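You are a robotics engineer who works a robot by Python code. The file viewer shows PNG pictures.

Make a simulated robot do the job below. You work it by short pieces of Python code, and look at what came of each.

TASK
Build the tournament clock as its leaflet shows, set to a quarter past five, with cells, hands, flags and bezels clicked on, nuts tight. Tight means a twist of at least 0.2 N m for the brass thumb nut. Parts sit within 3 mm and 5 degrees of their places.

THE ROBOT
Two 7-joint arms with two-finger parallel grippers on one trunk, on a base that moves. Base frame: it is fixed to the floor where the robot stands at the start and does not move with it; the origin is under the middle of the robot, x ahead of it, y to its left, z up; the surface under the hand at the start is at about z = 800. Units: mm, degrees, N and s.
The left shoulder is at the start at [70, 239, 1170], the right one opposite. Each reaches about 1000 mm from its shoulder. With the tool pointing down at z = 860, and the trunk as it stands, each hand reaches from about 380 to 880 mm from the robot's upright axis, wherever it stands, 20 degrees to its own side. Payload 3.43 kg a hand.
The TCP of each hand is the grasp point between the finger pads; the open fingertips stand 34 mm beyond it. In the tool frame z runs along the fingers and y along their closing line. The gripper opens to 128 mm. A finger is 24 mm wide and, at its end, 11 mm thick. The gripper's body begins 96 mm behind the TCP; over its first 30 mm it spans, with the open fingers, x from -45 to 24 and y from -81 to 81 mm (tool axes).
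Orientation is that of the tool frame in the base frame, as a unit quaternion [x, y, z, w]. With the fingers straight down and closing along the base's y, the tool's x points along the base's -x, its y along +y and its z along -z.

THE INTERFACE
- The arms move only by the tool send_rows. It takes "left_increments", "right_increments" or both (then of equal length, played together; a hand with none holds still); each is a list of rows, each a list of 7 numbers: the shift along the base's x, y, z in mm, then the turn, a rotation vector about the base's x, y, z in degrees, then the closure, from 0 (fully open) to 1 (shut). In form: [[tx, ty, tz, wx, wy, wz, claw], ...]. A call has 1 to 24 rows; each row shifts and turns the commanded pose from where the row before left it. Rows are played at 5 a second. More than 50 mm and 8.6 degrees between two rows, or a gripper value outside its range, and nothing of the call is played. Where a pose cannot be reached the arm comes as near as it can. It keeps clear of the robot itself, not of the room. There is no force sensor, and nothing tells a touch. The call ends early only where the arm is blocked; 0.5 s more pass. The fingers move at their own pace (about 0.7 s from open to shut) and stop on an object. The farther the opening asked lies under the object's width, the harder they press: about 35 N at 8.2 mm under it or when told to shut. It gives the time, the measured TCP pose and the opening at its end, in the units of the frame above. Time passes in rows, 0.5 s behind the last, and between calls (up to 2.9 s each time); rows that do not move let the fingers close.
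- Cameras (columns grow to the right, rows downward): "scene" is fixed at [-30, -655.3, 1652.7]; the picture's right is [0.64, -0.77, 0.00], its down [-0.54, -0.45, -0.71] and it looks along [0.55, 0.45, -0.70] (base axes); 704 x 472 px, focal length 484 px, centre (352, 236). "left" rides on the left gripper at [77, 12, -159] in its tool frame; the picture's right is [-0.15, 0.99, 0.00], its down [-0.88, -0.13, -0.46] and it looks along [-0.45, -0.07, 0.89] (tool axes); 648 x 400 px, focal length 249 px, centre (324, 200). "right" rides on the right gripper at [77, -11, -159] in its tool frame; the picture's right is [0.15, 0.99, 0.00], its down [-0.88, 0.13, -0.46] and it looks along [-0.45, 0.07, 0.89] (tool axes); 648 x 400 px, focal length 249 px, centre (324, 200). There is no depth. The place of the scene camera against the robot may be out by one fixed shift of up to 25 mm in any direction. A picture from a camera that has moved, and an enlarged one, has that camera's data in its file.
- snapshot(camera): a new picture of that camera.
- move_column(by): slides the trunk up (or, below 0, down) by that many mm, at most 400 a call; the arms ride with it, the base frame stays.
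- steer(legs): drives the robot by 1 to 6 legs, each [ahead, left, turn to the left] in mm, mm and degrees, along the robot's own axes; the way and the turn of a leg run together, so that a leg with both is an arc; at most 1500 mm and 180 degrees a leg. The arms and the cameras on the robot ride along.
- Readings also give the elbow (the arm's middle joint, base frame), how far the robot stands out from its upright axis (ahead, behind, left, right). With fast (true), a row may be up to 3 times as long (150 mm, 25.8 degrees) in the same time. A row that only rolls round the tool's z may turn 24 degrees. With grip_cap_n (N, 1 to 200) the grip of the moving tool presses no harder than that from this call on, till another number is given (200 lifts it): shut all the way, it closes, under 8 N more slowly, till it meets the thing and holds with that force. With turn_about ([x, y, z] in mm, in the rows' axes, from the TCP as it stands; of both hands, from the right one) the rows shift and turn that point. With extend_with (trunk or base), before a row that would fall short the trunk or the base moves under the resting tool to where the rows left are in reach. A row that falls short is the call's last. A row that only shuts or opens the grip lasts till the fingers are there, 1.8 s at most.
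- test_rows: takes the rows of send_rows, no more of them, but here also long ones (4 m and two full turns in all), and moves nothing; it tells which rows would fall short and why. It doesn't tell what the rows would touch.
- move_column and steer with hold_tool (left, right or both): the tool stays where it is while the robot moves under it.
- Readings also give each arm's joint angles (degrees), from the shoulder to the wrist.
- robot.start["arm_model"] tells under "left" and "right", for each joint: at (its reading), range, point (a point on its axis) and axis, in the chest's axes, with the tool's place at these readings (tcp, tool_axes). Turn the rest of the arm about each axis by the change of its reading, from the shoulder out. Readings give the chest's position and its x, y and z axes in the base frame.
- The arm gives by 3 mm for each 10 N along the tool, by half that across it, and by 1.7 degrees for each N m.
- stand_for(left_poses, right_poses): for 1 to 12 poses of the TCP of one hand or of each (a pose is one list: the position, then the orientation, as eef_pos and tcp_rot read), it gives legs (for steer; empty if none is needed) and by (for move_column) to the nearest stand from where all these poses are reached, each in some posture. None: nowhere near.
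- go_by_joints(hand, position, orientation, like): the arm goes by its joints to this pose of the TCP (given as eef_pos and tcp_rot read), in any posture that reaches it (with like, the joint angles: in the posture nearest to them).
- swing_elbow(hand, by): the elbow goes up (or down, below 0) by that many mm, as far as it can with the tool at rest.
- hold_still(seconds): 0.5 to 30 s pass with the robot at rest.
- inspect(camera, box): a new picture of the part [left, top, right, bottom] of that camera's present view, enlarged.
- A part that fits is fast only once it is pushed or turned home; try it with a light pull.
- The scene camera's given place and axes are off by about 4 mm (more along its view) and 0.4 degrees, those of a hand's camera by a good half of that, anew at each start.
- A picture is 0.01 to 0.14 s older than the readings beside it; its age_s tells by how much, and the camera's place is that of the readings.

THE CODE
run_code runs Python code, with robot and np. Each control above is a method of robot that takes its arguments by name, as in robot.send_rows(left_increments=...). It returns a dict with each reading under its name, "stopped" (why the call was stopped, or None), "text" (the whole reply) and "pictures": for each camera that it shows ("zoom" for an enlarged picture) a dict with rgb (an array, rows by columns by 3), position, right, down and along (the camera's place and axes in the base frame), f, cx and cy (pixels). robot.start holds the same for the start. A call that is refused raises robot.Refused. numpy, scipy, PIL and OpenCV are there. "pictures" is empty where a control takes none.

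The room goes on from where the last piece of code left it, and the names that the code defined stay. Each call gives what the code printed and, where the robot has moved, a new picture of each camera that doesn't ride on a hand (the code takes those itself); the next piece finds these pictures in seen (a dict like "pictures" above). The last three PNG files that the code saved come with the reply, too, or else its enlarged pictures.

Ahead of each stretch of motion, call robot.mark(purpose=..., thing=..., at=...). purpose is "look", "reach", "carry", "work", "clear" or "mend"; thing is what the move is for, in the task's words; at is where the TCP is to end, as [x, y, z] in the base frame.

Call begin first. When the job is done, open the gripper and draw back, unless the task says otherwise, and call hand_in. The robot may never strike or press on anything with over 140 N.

Request:
begin()

```text
The code runs in /workdir/runs/start0.
time: 0.0
left_eef_pos: [517.9, 335.9, 1112.2]
left_tcp_rot: [-0.002, 1.0, 0.0, -0.001]
left_gripper_width: 127.8
left_joint angles: [93.4, 56.0, -64.5, 112.0, -76.9, 115.2, -120.7]
left_elbow: [331.7, 580.4, 1199.6]
right_eef_pos: [497.9, -153.0, 1128.0]
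right_tcp_rot: [-0.001, 1.0, -0.001, -0.002]
right_gripper_width: 127.9
right_joint angles: [97.1, 34.6, -66.1, 114.6, -72.2, 112.4, -95.2]
right_elbow: [435.4, -456.1, 1227.1]
trunk travel left (down, up): [-650.0, 290.0]
robot x, y, heading: [-2.1, 0.1, 0.2]
stands out: [574.0, 299.0, 662.0, 537.0]
chest position: [5.2, 0.1, 1168.4]
chest axes: [[1.0, 0.0, -0.004], [0.0, 1.0, -0.0007], [0.004, 0.0007, 1.0]]
at 0 s; pictures: scene
```

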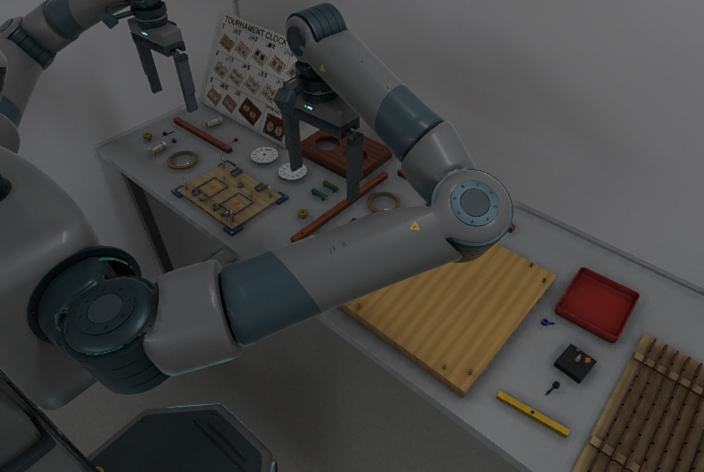

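```python
import os, json
from PIL import Image
print(os.getcwd())
print(robot.start.keys())
print(robot.start['text'][:3000])
print(robot.start['arm_model'])
def save(p,name,scale=1):
    im=Image.fromarray(p['rgb'])
    if scale!=1: im=im.resize((int(im.width*scale),int(im.height*scale)),Image.LANCZOS)
    im.save(name)
r=robot.snapshot(camera='left'); L0=r['pictures']['left']; save(L0,'L0.png',2)
r=robot.snapshot(camera='right'); R0=r['pictures']['right']; save(R0,'R0.png',2)
print(r['text'])
print({k:v for k,v in R0.items() if k!='rgb'})
r=robot.inspect(camera='scene',box=[190,0,310,160]); 
print(r['text'])
save(r['pictures']['zoom'],'z.png')
```

```text
/workdir/runs/start0
dict_keys(['stopped', 'text', 'time', 'left_eef_pos', 'left_tcp_rot', 'left_gripper_width', 'left_joint angles', 'left_elbow', 'right_eef_pos', 'right_tcp_rot', 'right_gripper_width', 'right_joint angles', 'right_elbow', 'trunk travel left (down, up)', 'robot x, y, heading', 'stands out', 'chest position', 'chest axes', 'pictures', 'arm_model'])
time: 0.0
left_eef_pos: [517.9, 335.9, 1112.2]
left_tcp_rot: [-0.002, 1.0, 0.0, -0.001]
left_gripper_width: 127.8
left_joint angles: [93.4, 56.0, -64.5, 112.0, -76.9, 115.2, -120.7]
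left_elbow: [331.7, 580.4, 1199.6]
right_eef_pos: [497.9, -153.0, 1128.0]
right_tcp_rot: [-0.001, 1.0, -0.001, -0.002]
right_gripper_width: 127.9
right_joint angles: [97.1, 34.6, -66.1, 114.6, -72.2, 112.4, -95.2]
right_elbow: [435.4, -456.1, 1227.1]
trunk travel left (down, up): [-650.0, 290.0]
robot x, y, heading: [-2.1, 0.1, 0.2]
stands out: [574.0, 299.0, 662.0, 537.0]
chest position: [5.2, 0.1, 1168.4]
chest axes: [[1.0, 0.0, -0.004], [0.0, 1.0, -0.0007], [0.004, 0.0007, 1.0]]
{'left': {'at': [93.41, 56.03, -64.54, 111.96, -76.85, 115.18, -120.66], 'range': [[-66.0, 170.0], [-23.0, 147.0], [-147.0, 147.0], [2.0, 144.0], [-164.0, 164.0], [-115.0, 115.0], [-172.0, 172.0]], 'point': [[65.4, 162.5, 0.7], [65.4, 238.7, 0.8], [137.0, 345.2, 5.4], [327.7, 577.5, 31.8], [402.9, 512.6, 84.8], [508.0, 334.5, 182.8], [508.4, 334.5, 127.8]], 'axis': [[0.0, -1.0, -0.0007], [-0.0635, -0.0007, 0.998], [-0.5576, -0.8293, -0.036], [0.4132, -0.2396, -0.8786], [-0.4593, 0.7782, -0.4282], [0.8597, 0.5108, 0.0061], [-0.0068, -0.0005, 1.0]], 'slides': [False, False, False, False, False, False, False], 'tcp': [509.6, 334.6, -53.2], 'tool_axes': [[-1.0, -0.001, -0.0068], [-0.001, 1.0, 0.0005], [0.0068, 0.0005, -1.0]]}, 'right': {'at': [97.06, 34.6, -66.1, 114.61, -72.16, 112.42, -95.21], 'range': [[-66.0, 170.0], [-23.0, 147.0], [-147.0, 147.0], [2.0, 144.0], [-164.0, 164.0], [-115.0, 115.0], [-172.0, 172.0]], 'point': [[65.4, -164.1, 0.5], [65.4, -240.2, 0.5], [170.3, -313.2, 13.8], [430.3, -458.9, 60.3], [469.6, -366.4, 111.0], [488.2, -155.8, 198.5], [488.6, -155.7, 143.5]], 'axis': [[0.0, -1.0, -0.0007], [0.1269, 0.0007, -0.9919], [0.8165, -0.5679, 0.104], [-0.3442, -0.3341, 0.8775], [0.0814, 0.9204, 0.3824], [-0.9958, 0.091, -0.0068], [0.0069, 0.0005, -1.0]], 'slides': [False, False,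 False, False, False, False, False], 'tcp': [489.9, -155.6, -37.5], 'tool_axes': [[-1.0, 0.0001, -0.0069], [0.0001, 1.0, 0.0005], [0.0069, 0.0005, -1.0]]}}
taken
{'position': array([ 422.8, -166.6, 1286.7]), 'right': array([-1.462e-01,  9.892e-01, -1.000e-04]), 'down': array([0.8812, 0.1303, 0.4544]), 'along': array([ 0.4495,  0.0664, -0.8908]), 'f': 249.1, 'cx': 324.0, 'cy': 200.0, 'age_s': 0.035}
2.95 times; it has an f, cx and cy of its own
at 0 s; pictures: L0.png, R0.png, z.png
```

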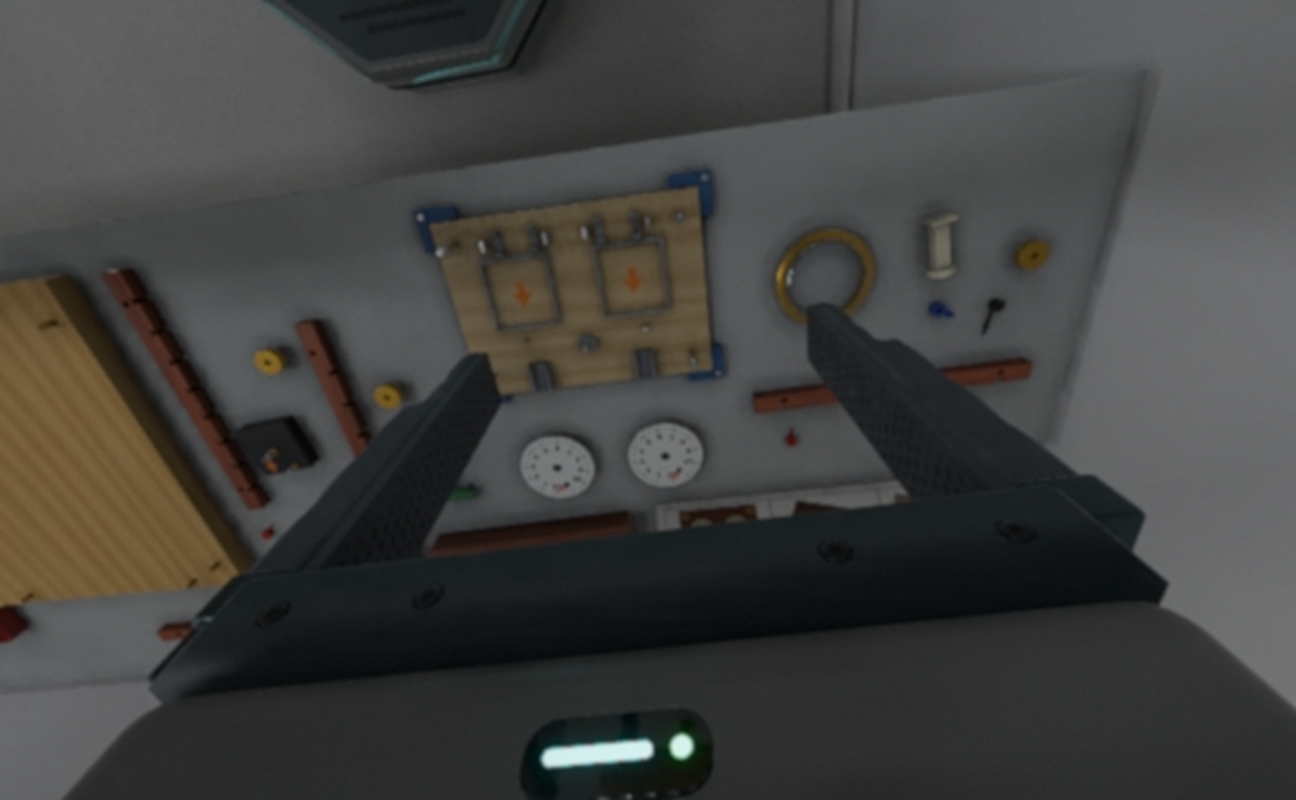

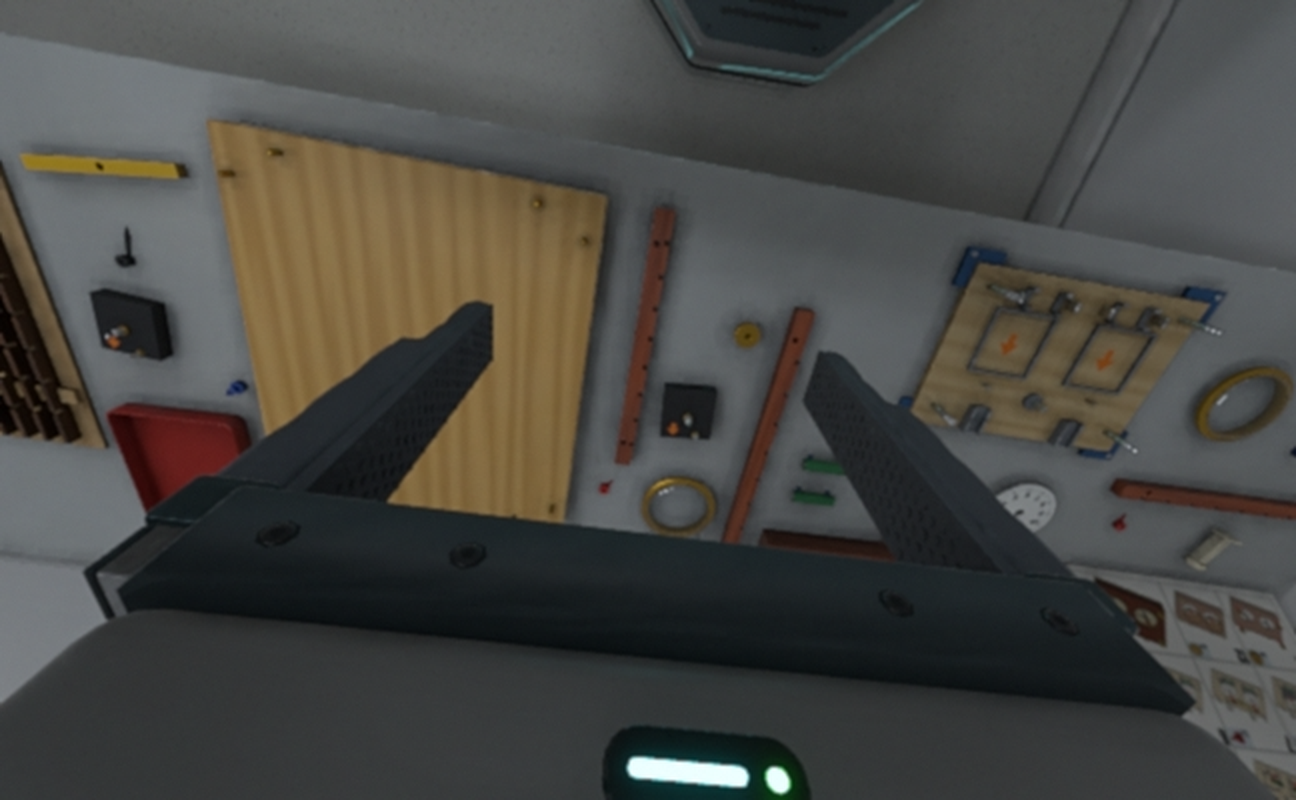

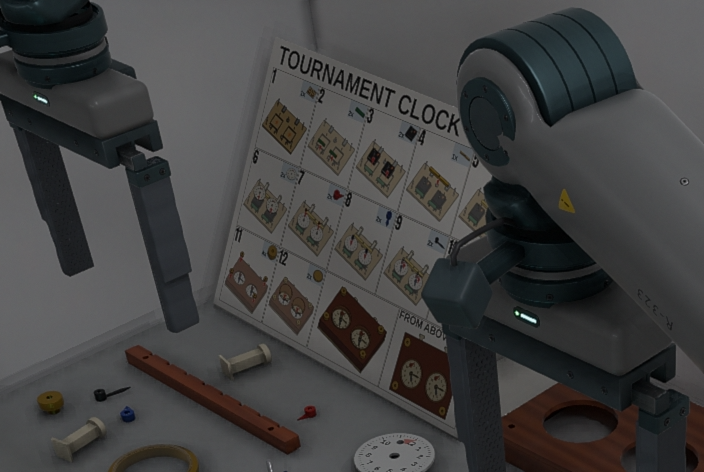

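```python
def zoom(cam,box,name,scale=2,gain=1.0):
    r=robot.inspect(camera=cam,box=box); p=r['pictures']['zoom']
    a=np.clip(p['rgb'].astype(float)*gain,0,255).astype(np.uint8)
    im=Image.fromarray(a); im=im.resize((int(im.width*scale),int(im.height*scale)),Image.LANCZOS); im.save(name)
    return p
p=zoom('scene',[212,22,272,62],'z1.png',2,1.6); print(p['rgb'].shape,p['f'])
p=zoom('scene',[206,50,290,106],'z2.png',2,1.6); print(p['rgb'].shape,p['f'])
p=zoom('scene',[200,80,290,140],'z3.png',2,1.6); print(p['rgb'].shape,p['f'])
```

```text
(472, 704, 3) 5673.8
(472, 704, 3) 4052.7
(472, 704, 3) 3782.5
at 0 s; pictures: z1.png, z2.png, z3.png
```

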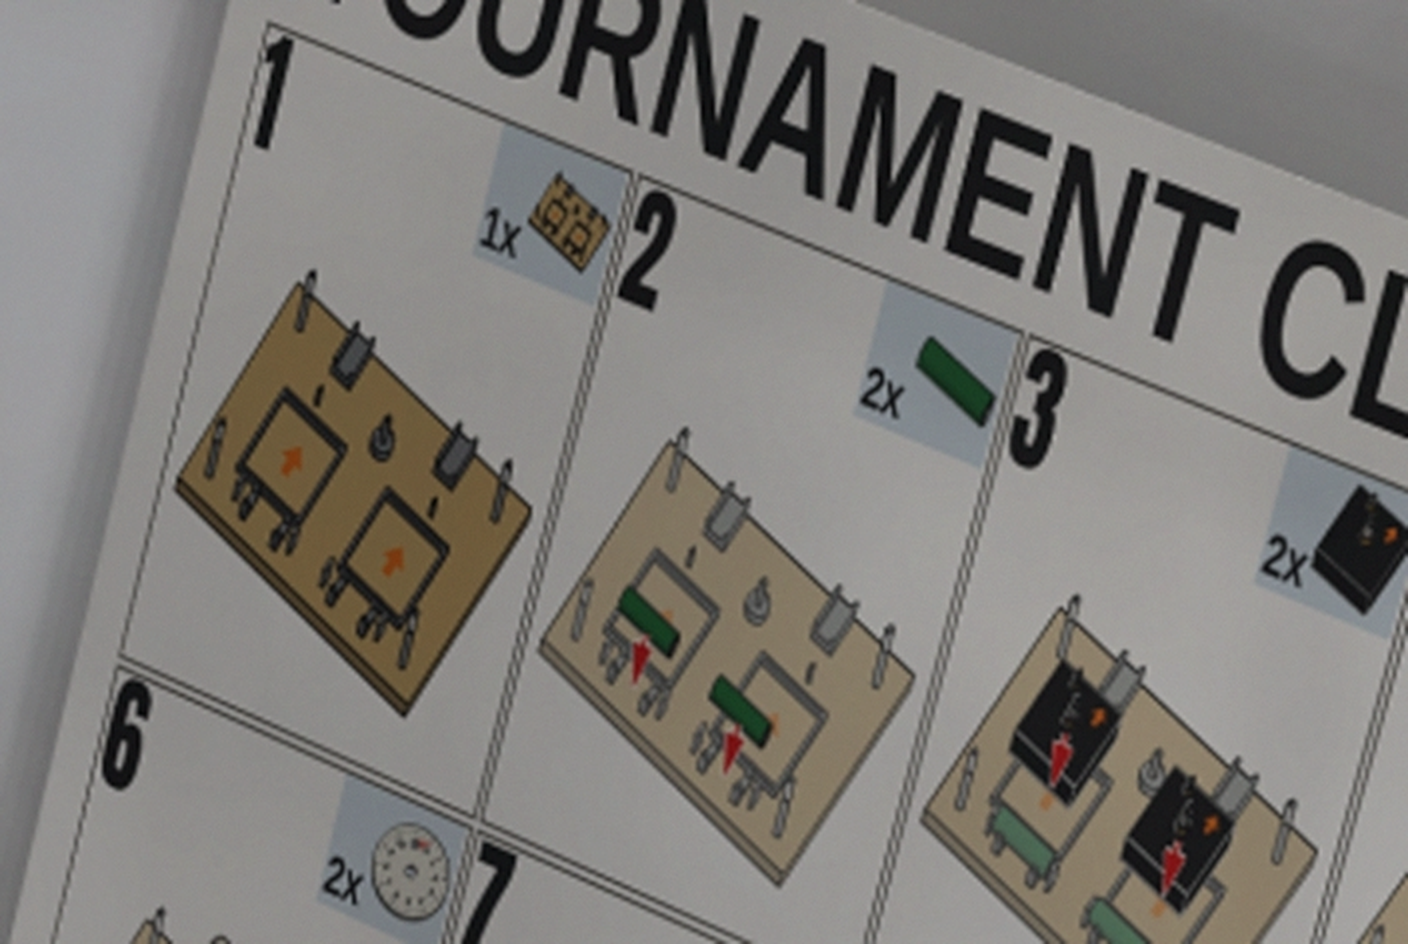

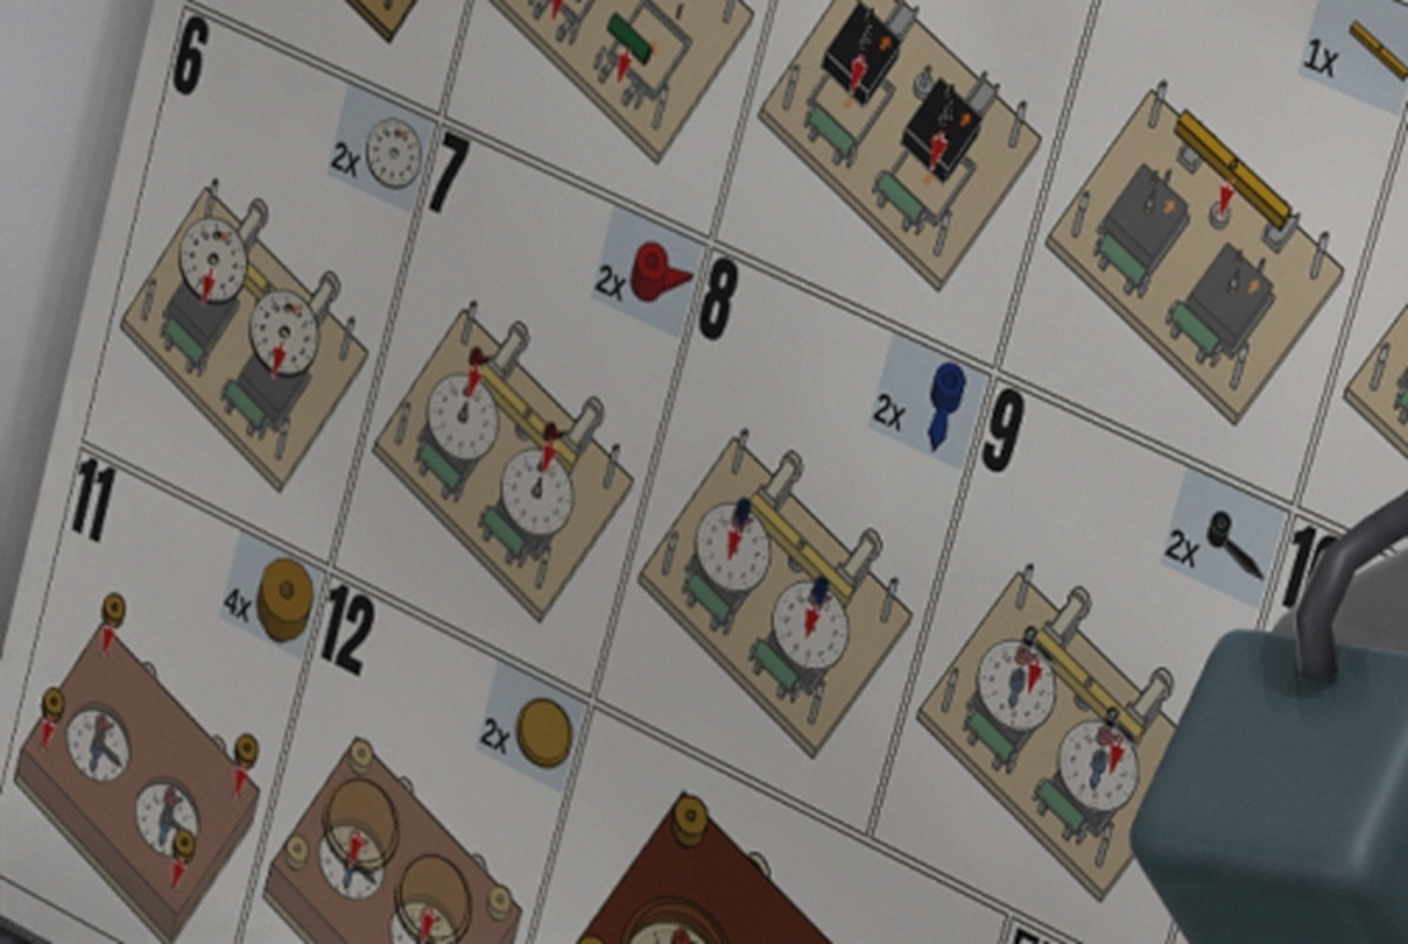

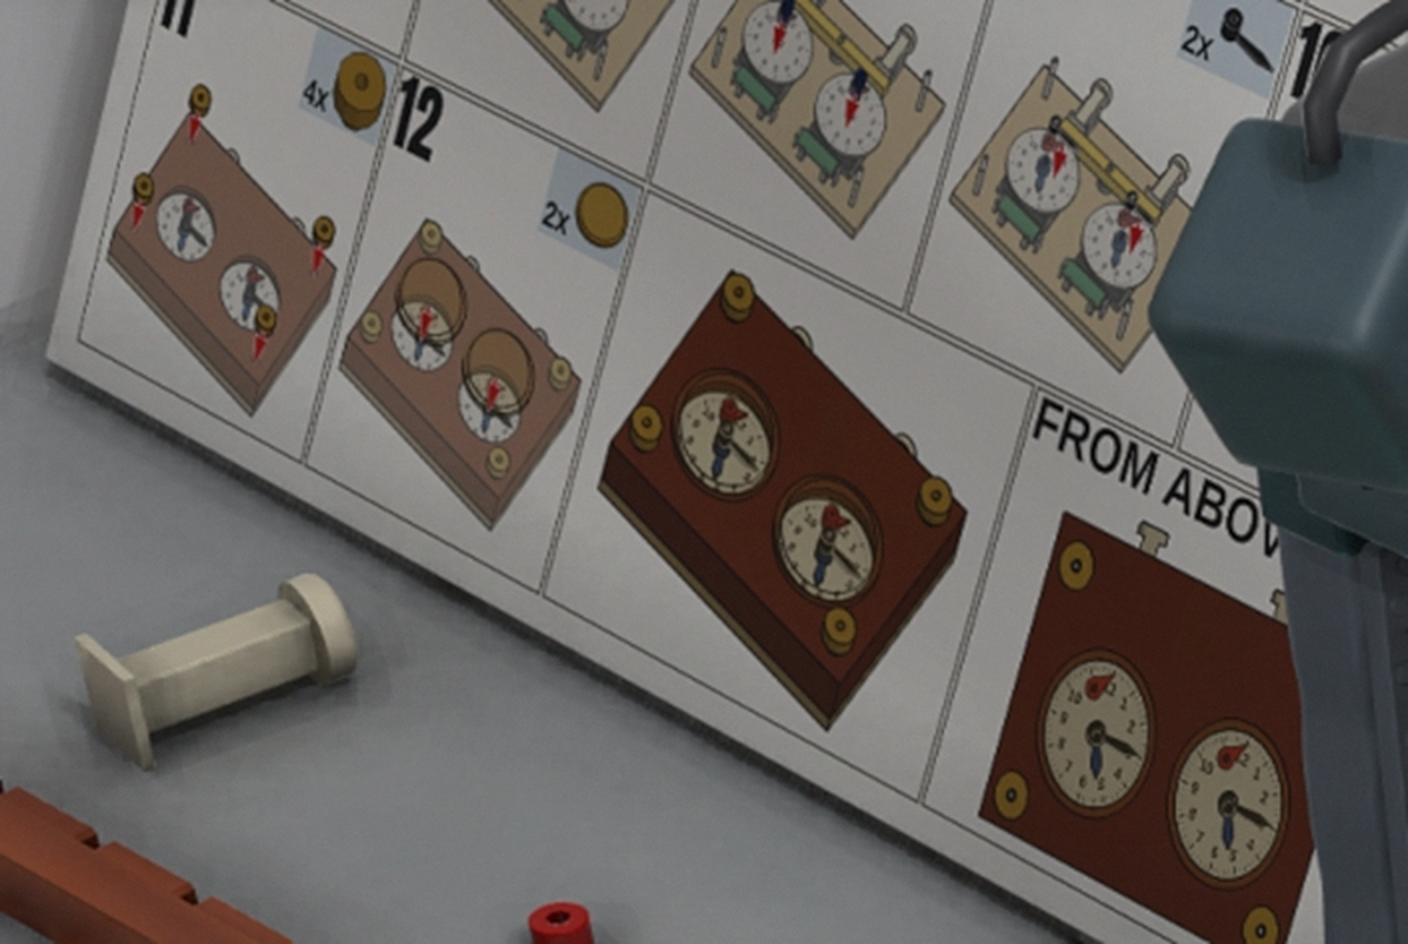

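```python
p=zoom('scene',[165,150,295,237],'z1.png',2,1.7); print(p['rgb'].shape,p['f'])
p=zoom('scene',[135,105,245,179],'z2.png',2,1.7); print(p['rgb'].shape,p['f'])
p=zoom('scene',[240,120,410,234],'z3.png',2,1.7); print(p['rgb'].shape,p['f'])
```

```text
(472, 704, 3) 2618.7
(472, 704, 3) 3084.3
(472, 704, 3) 2002.1
at 0 s; pictures: z1.png, z2.png, z3.png
```

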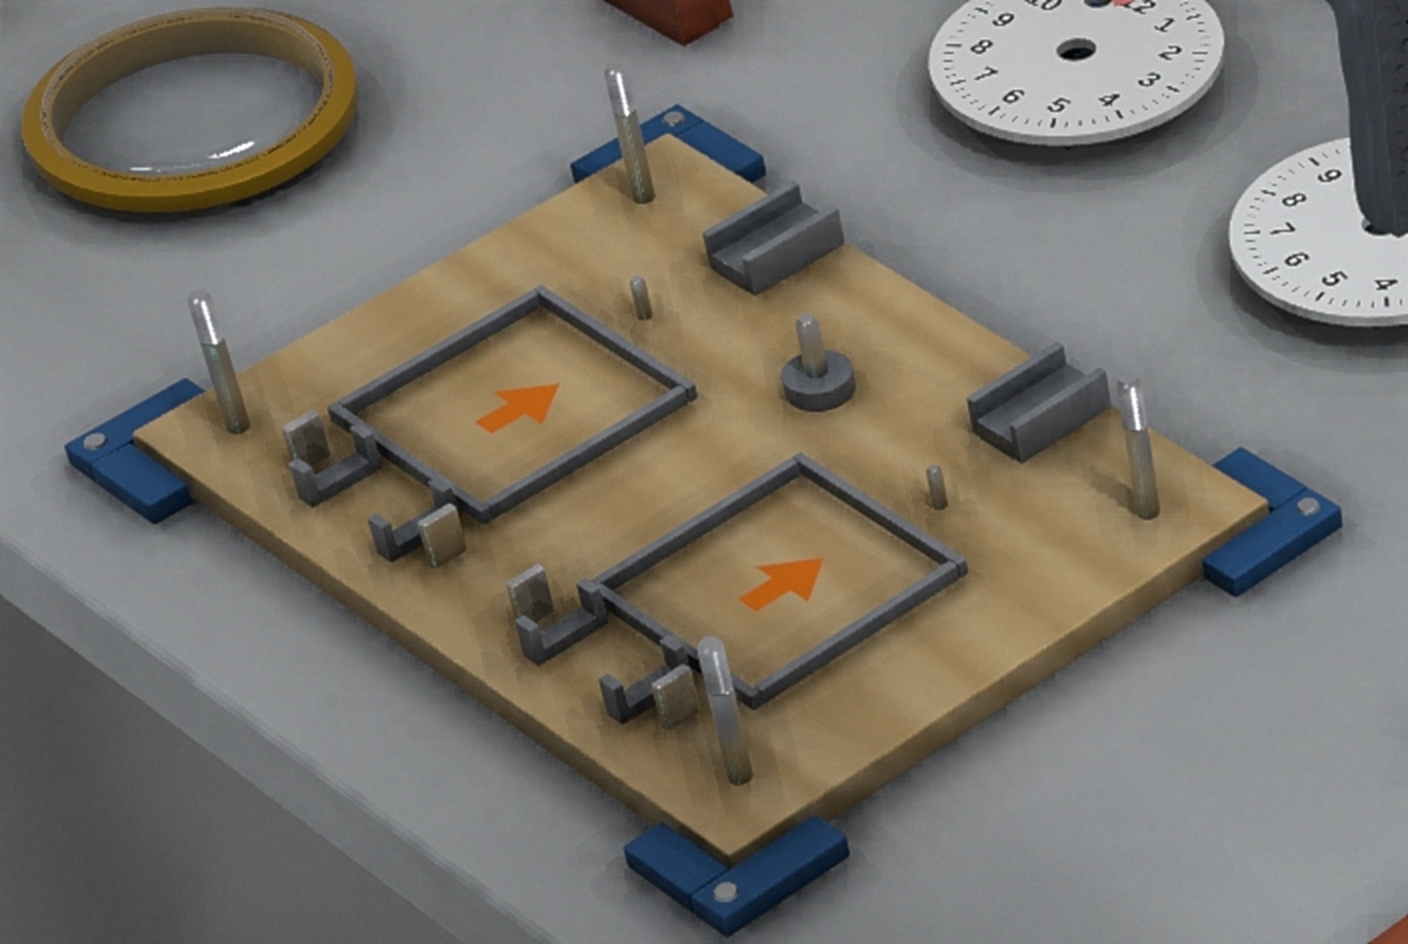

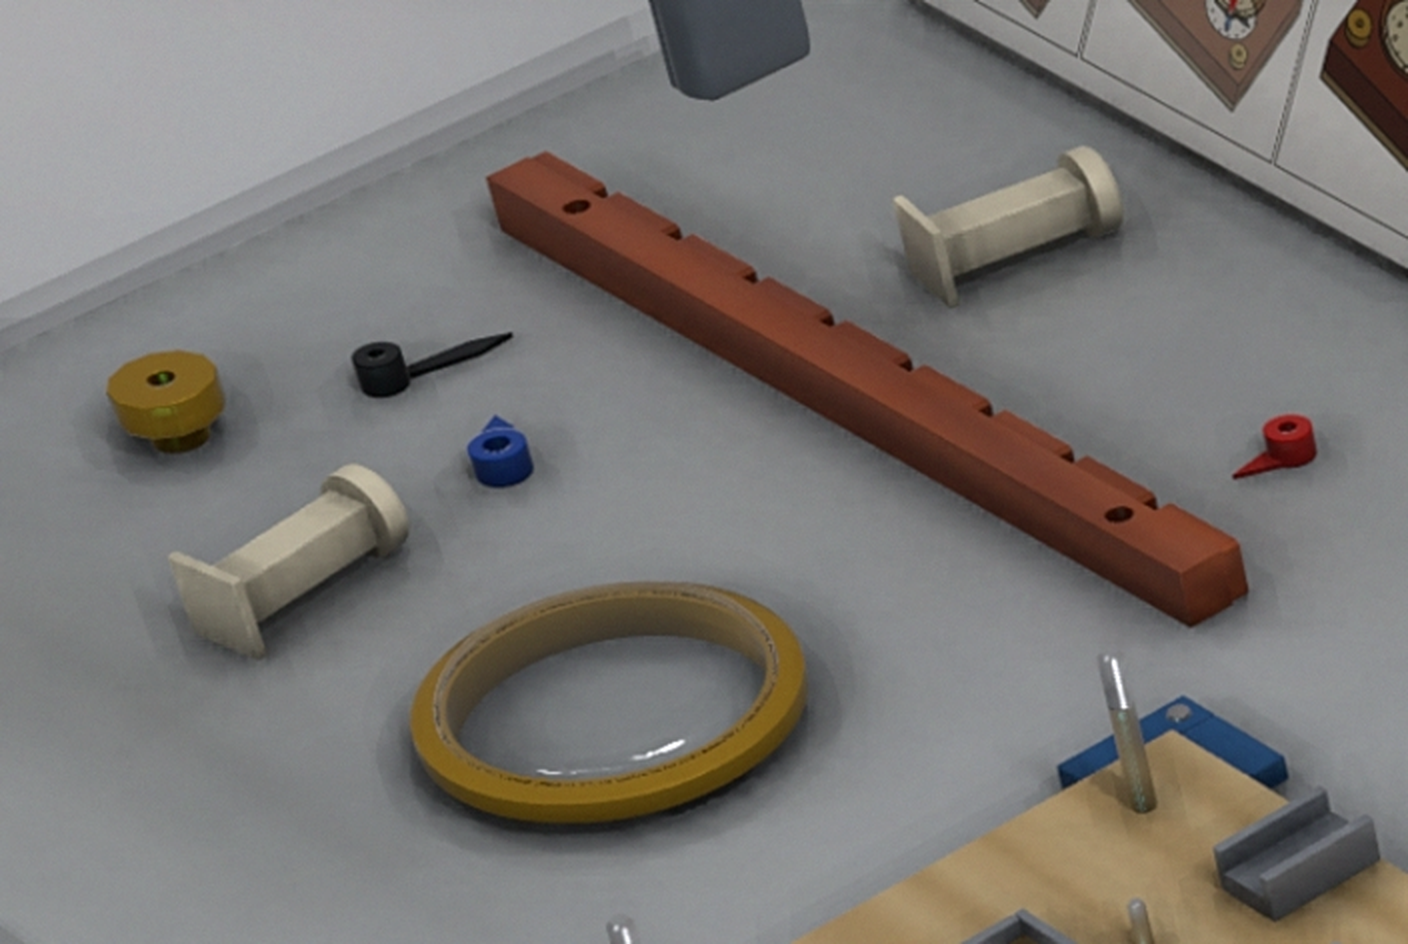

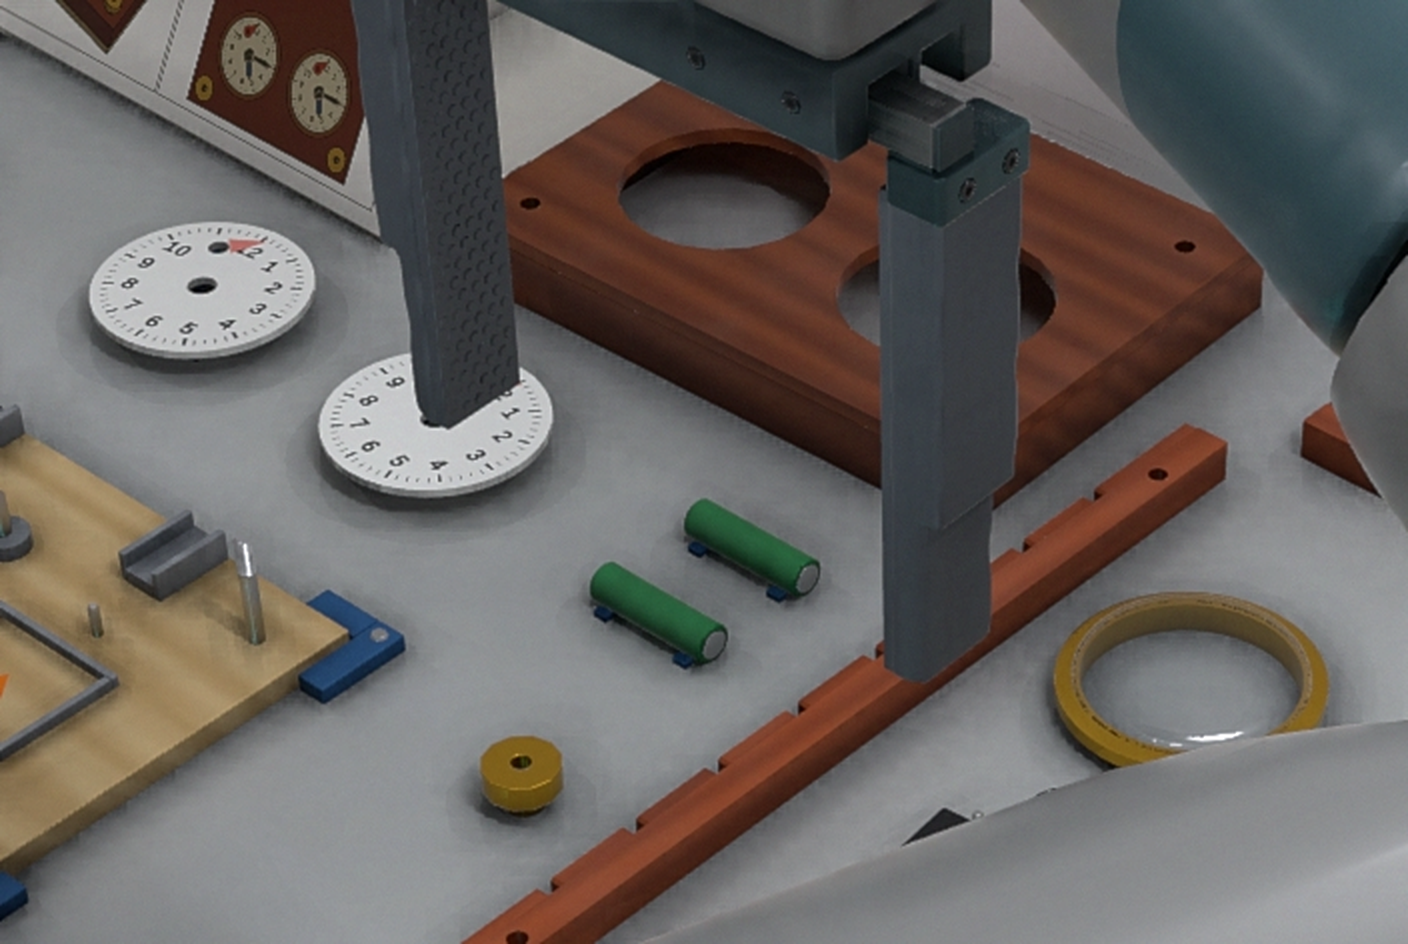

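```python
p=zoom('left',[195,75,375,210],'z1.png',2,1.7); print(p['rgb'].shape,p['f'])
p=zoom('left',[370,90,540,235],'z2.png',2,1.7); print(p['rgb'].shape,p['f'])
p=zoom('right',[280,140,450,280],'z3.png',2,1.7); print(p['rgb'].shape,p['f'])
```

```text
(400, 648, 3) 738.1
(400, 648, 3) 687.2
(400, 648, 3) 711.8
at 0 s; pictures: z1.png, z2.png, z3.png
```

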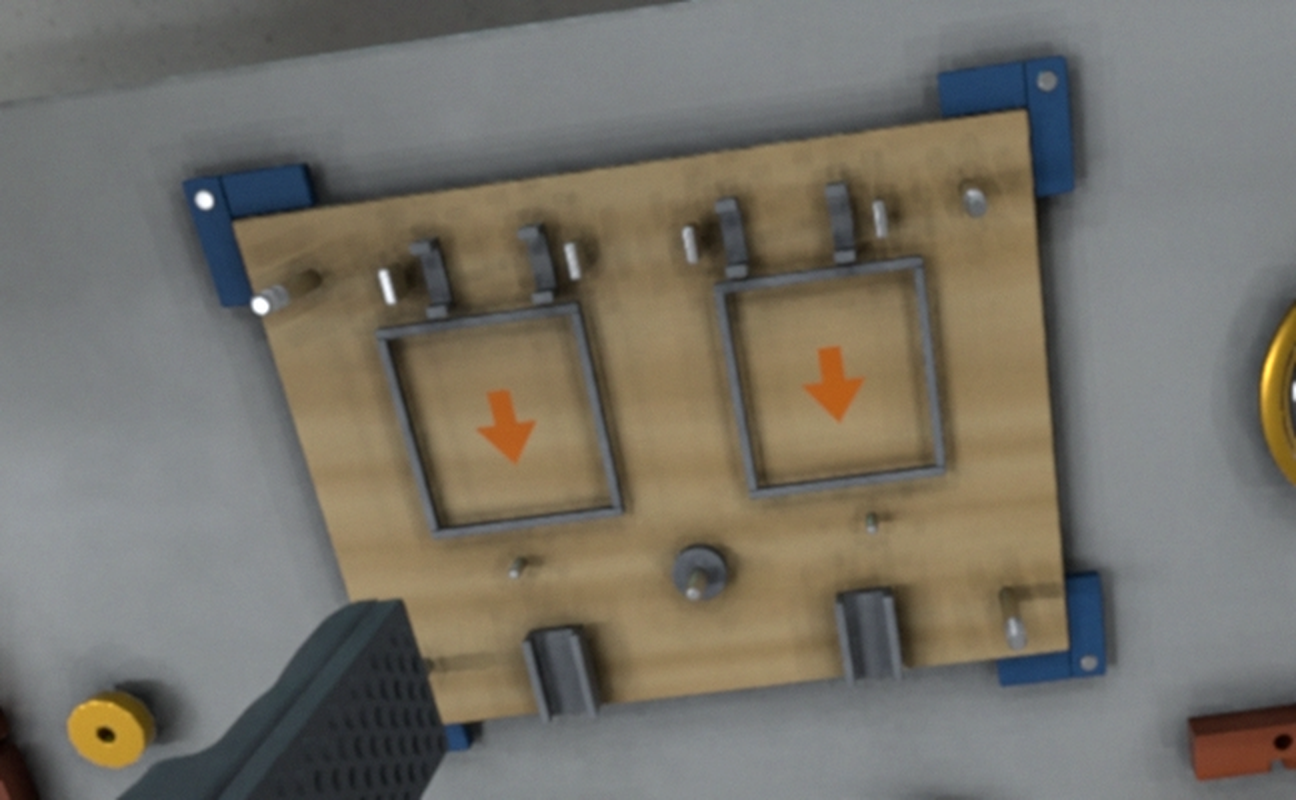

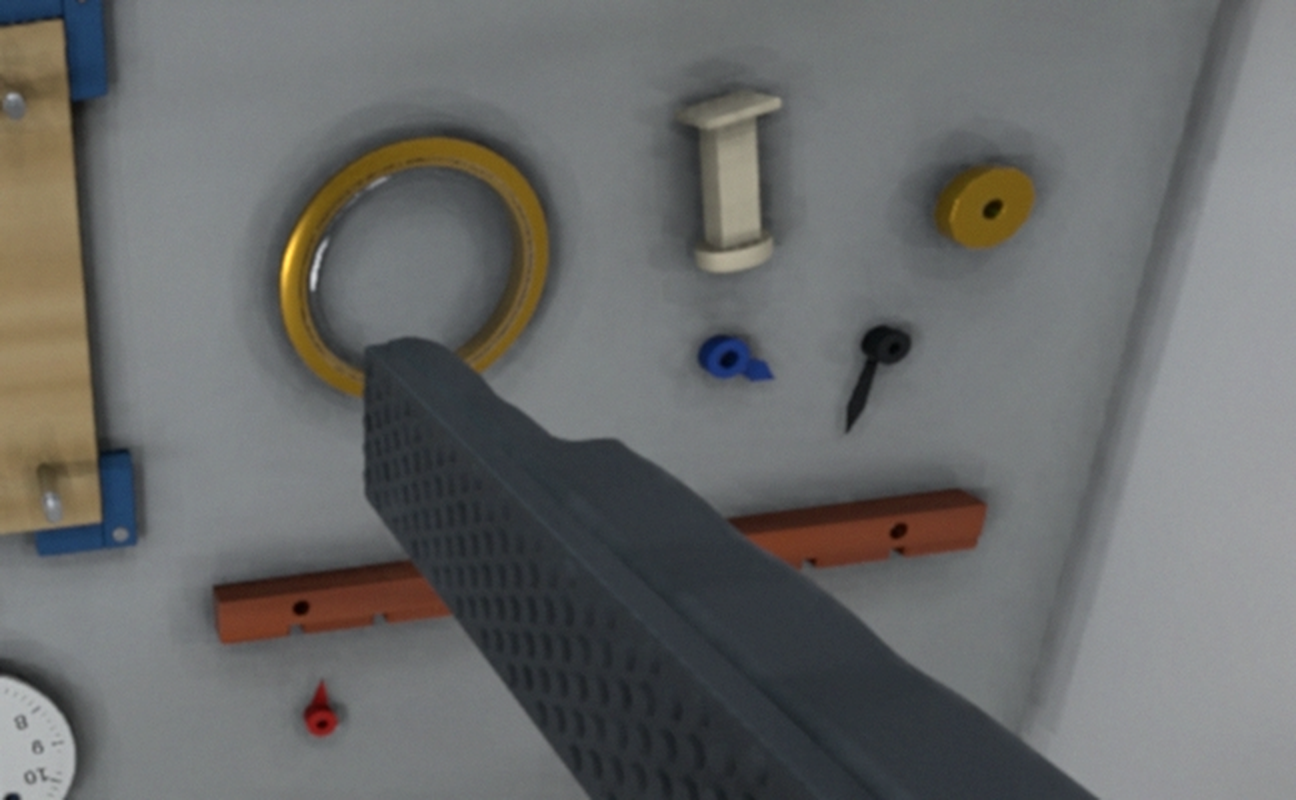

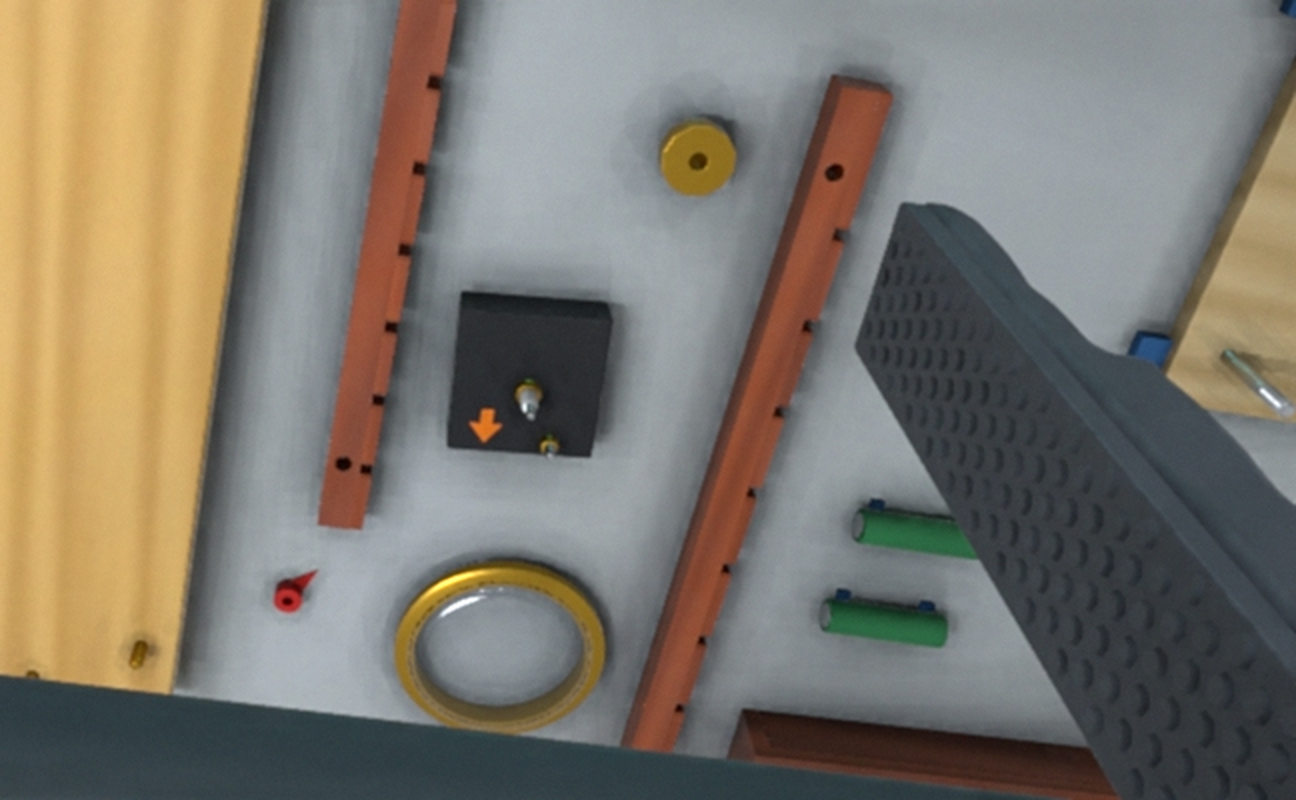

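```python
p=zoom('scene',[480,280,680,450],'z1.png',2,1.7); print(p['rgb'].shape,p['f'])
p=zoom('scene',[470,190,570,260],'z2.png',2,1.7); print(p['rgb'].shape,p['f'])
p=zoom('right',[0,60,170,230],'z3.png',2,1.7); print(p['rgb'].shape,p['f'])
```

```text
(472, 704, 3) 1342.6
(472, 704, 3) 3260.6
(400, 648, 3) 586.2
at 0 s; pictures: z1.png, z2.png, z3.png
```

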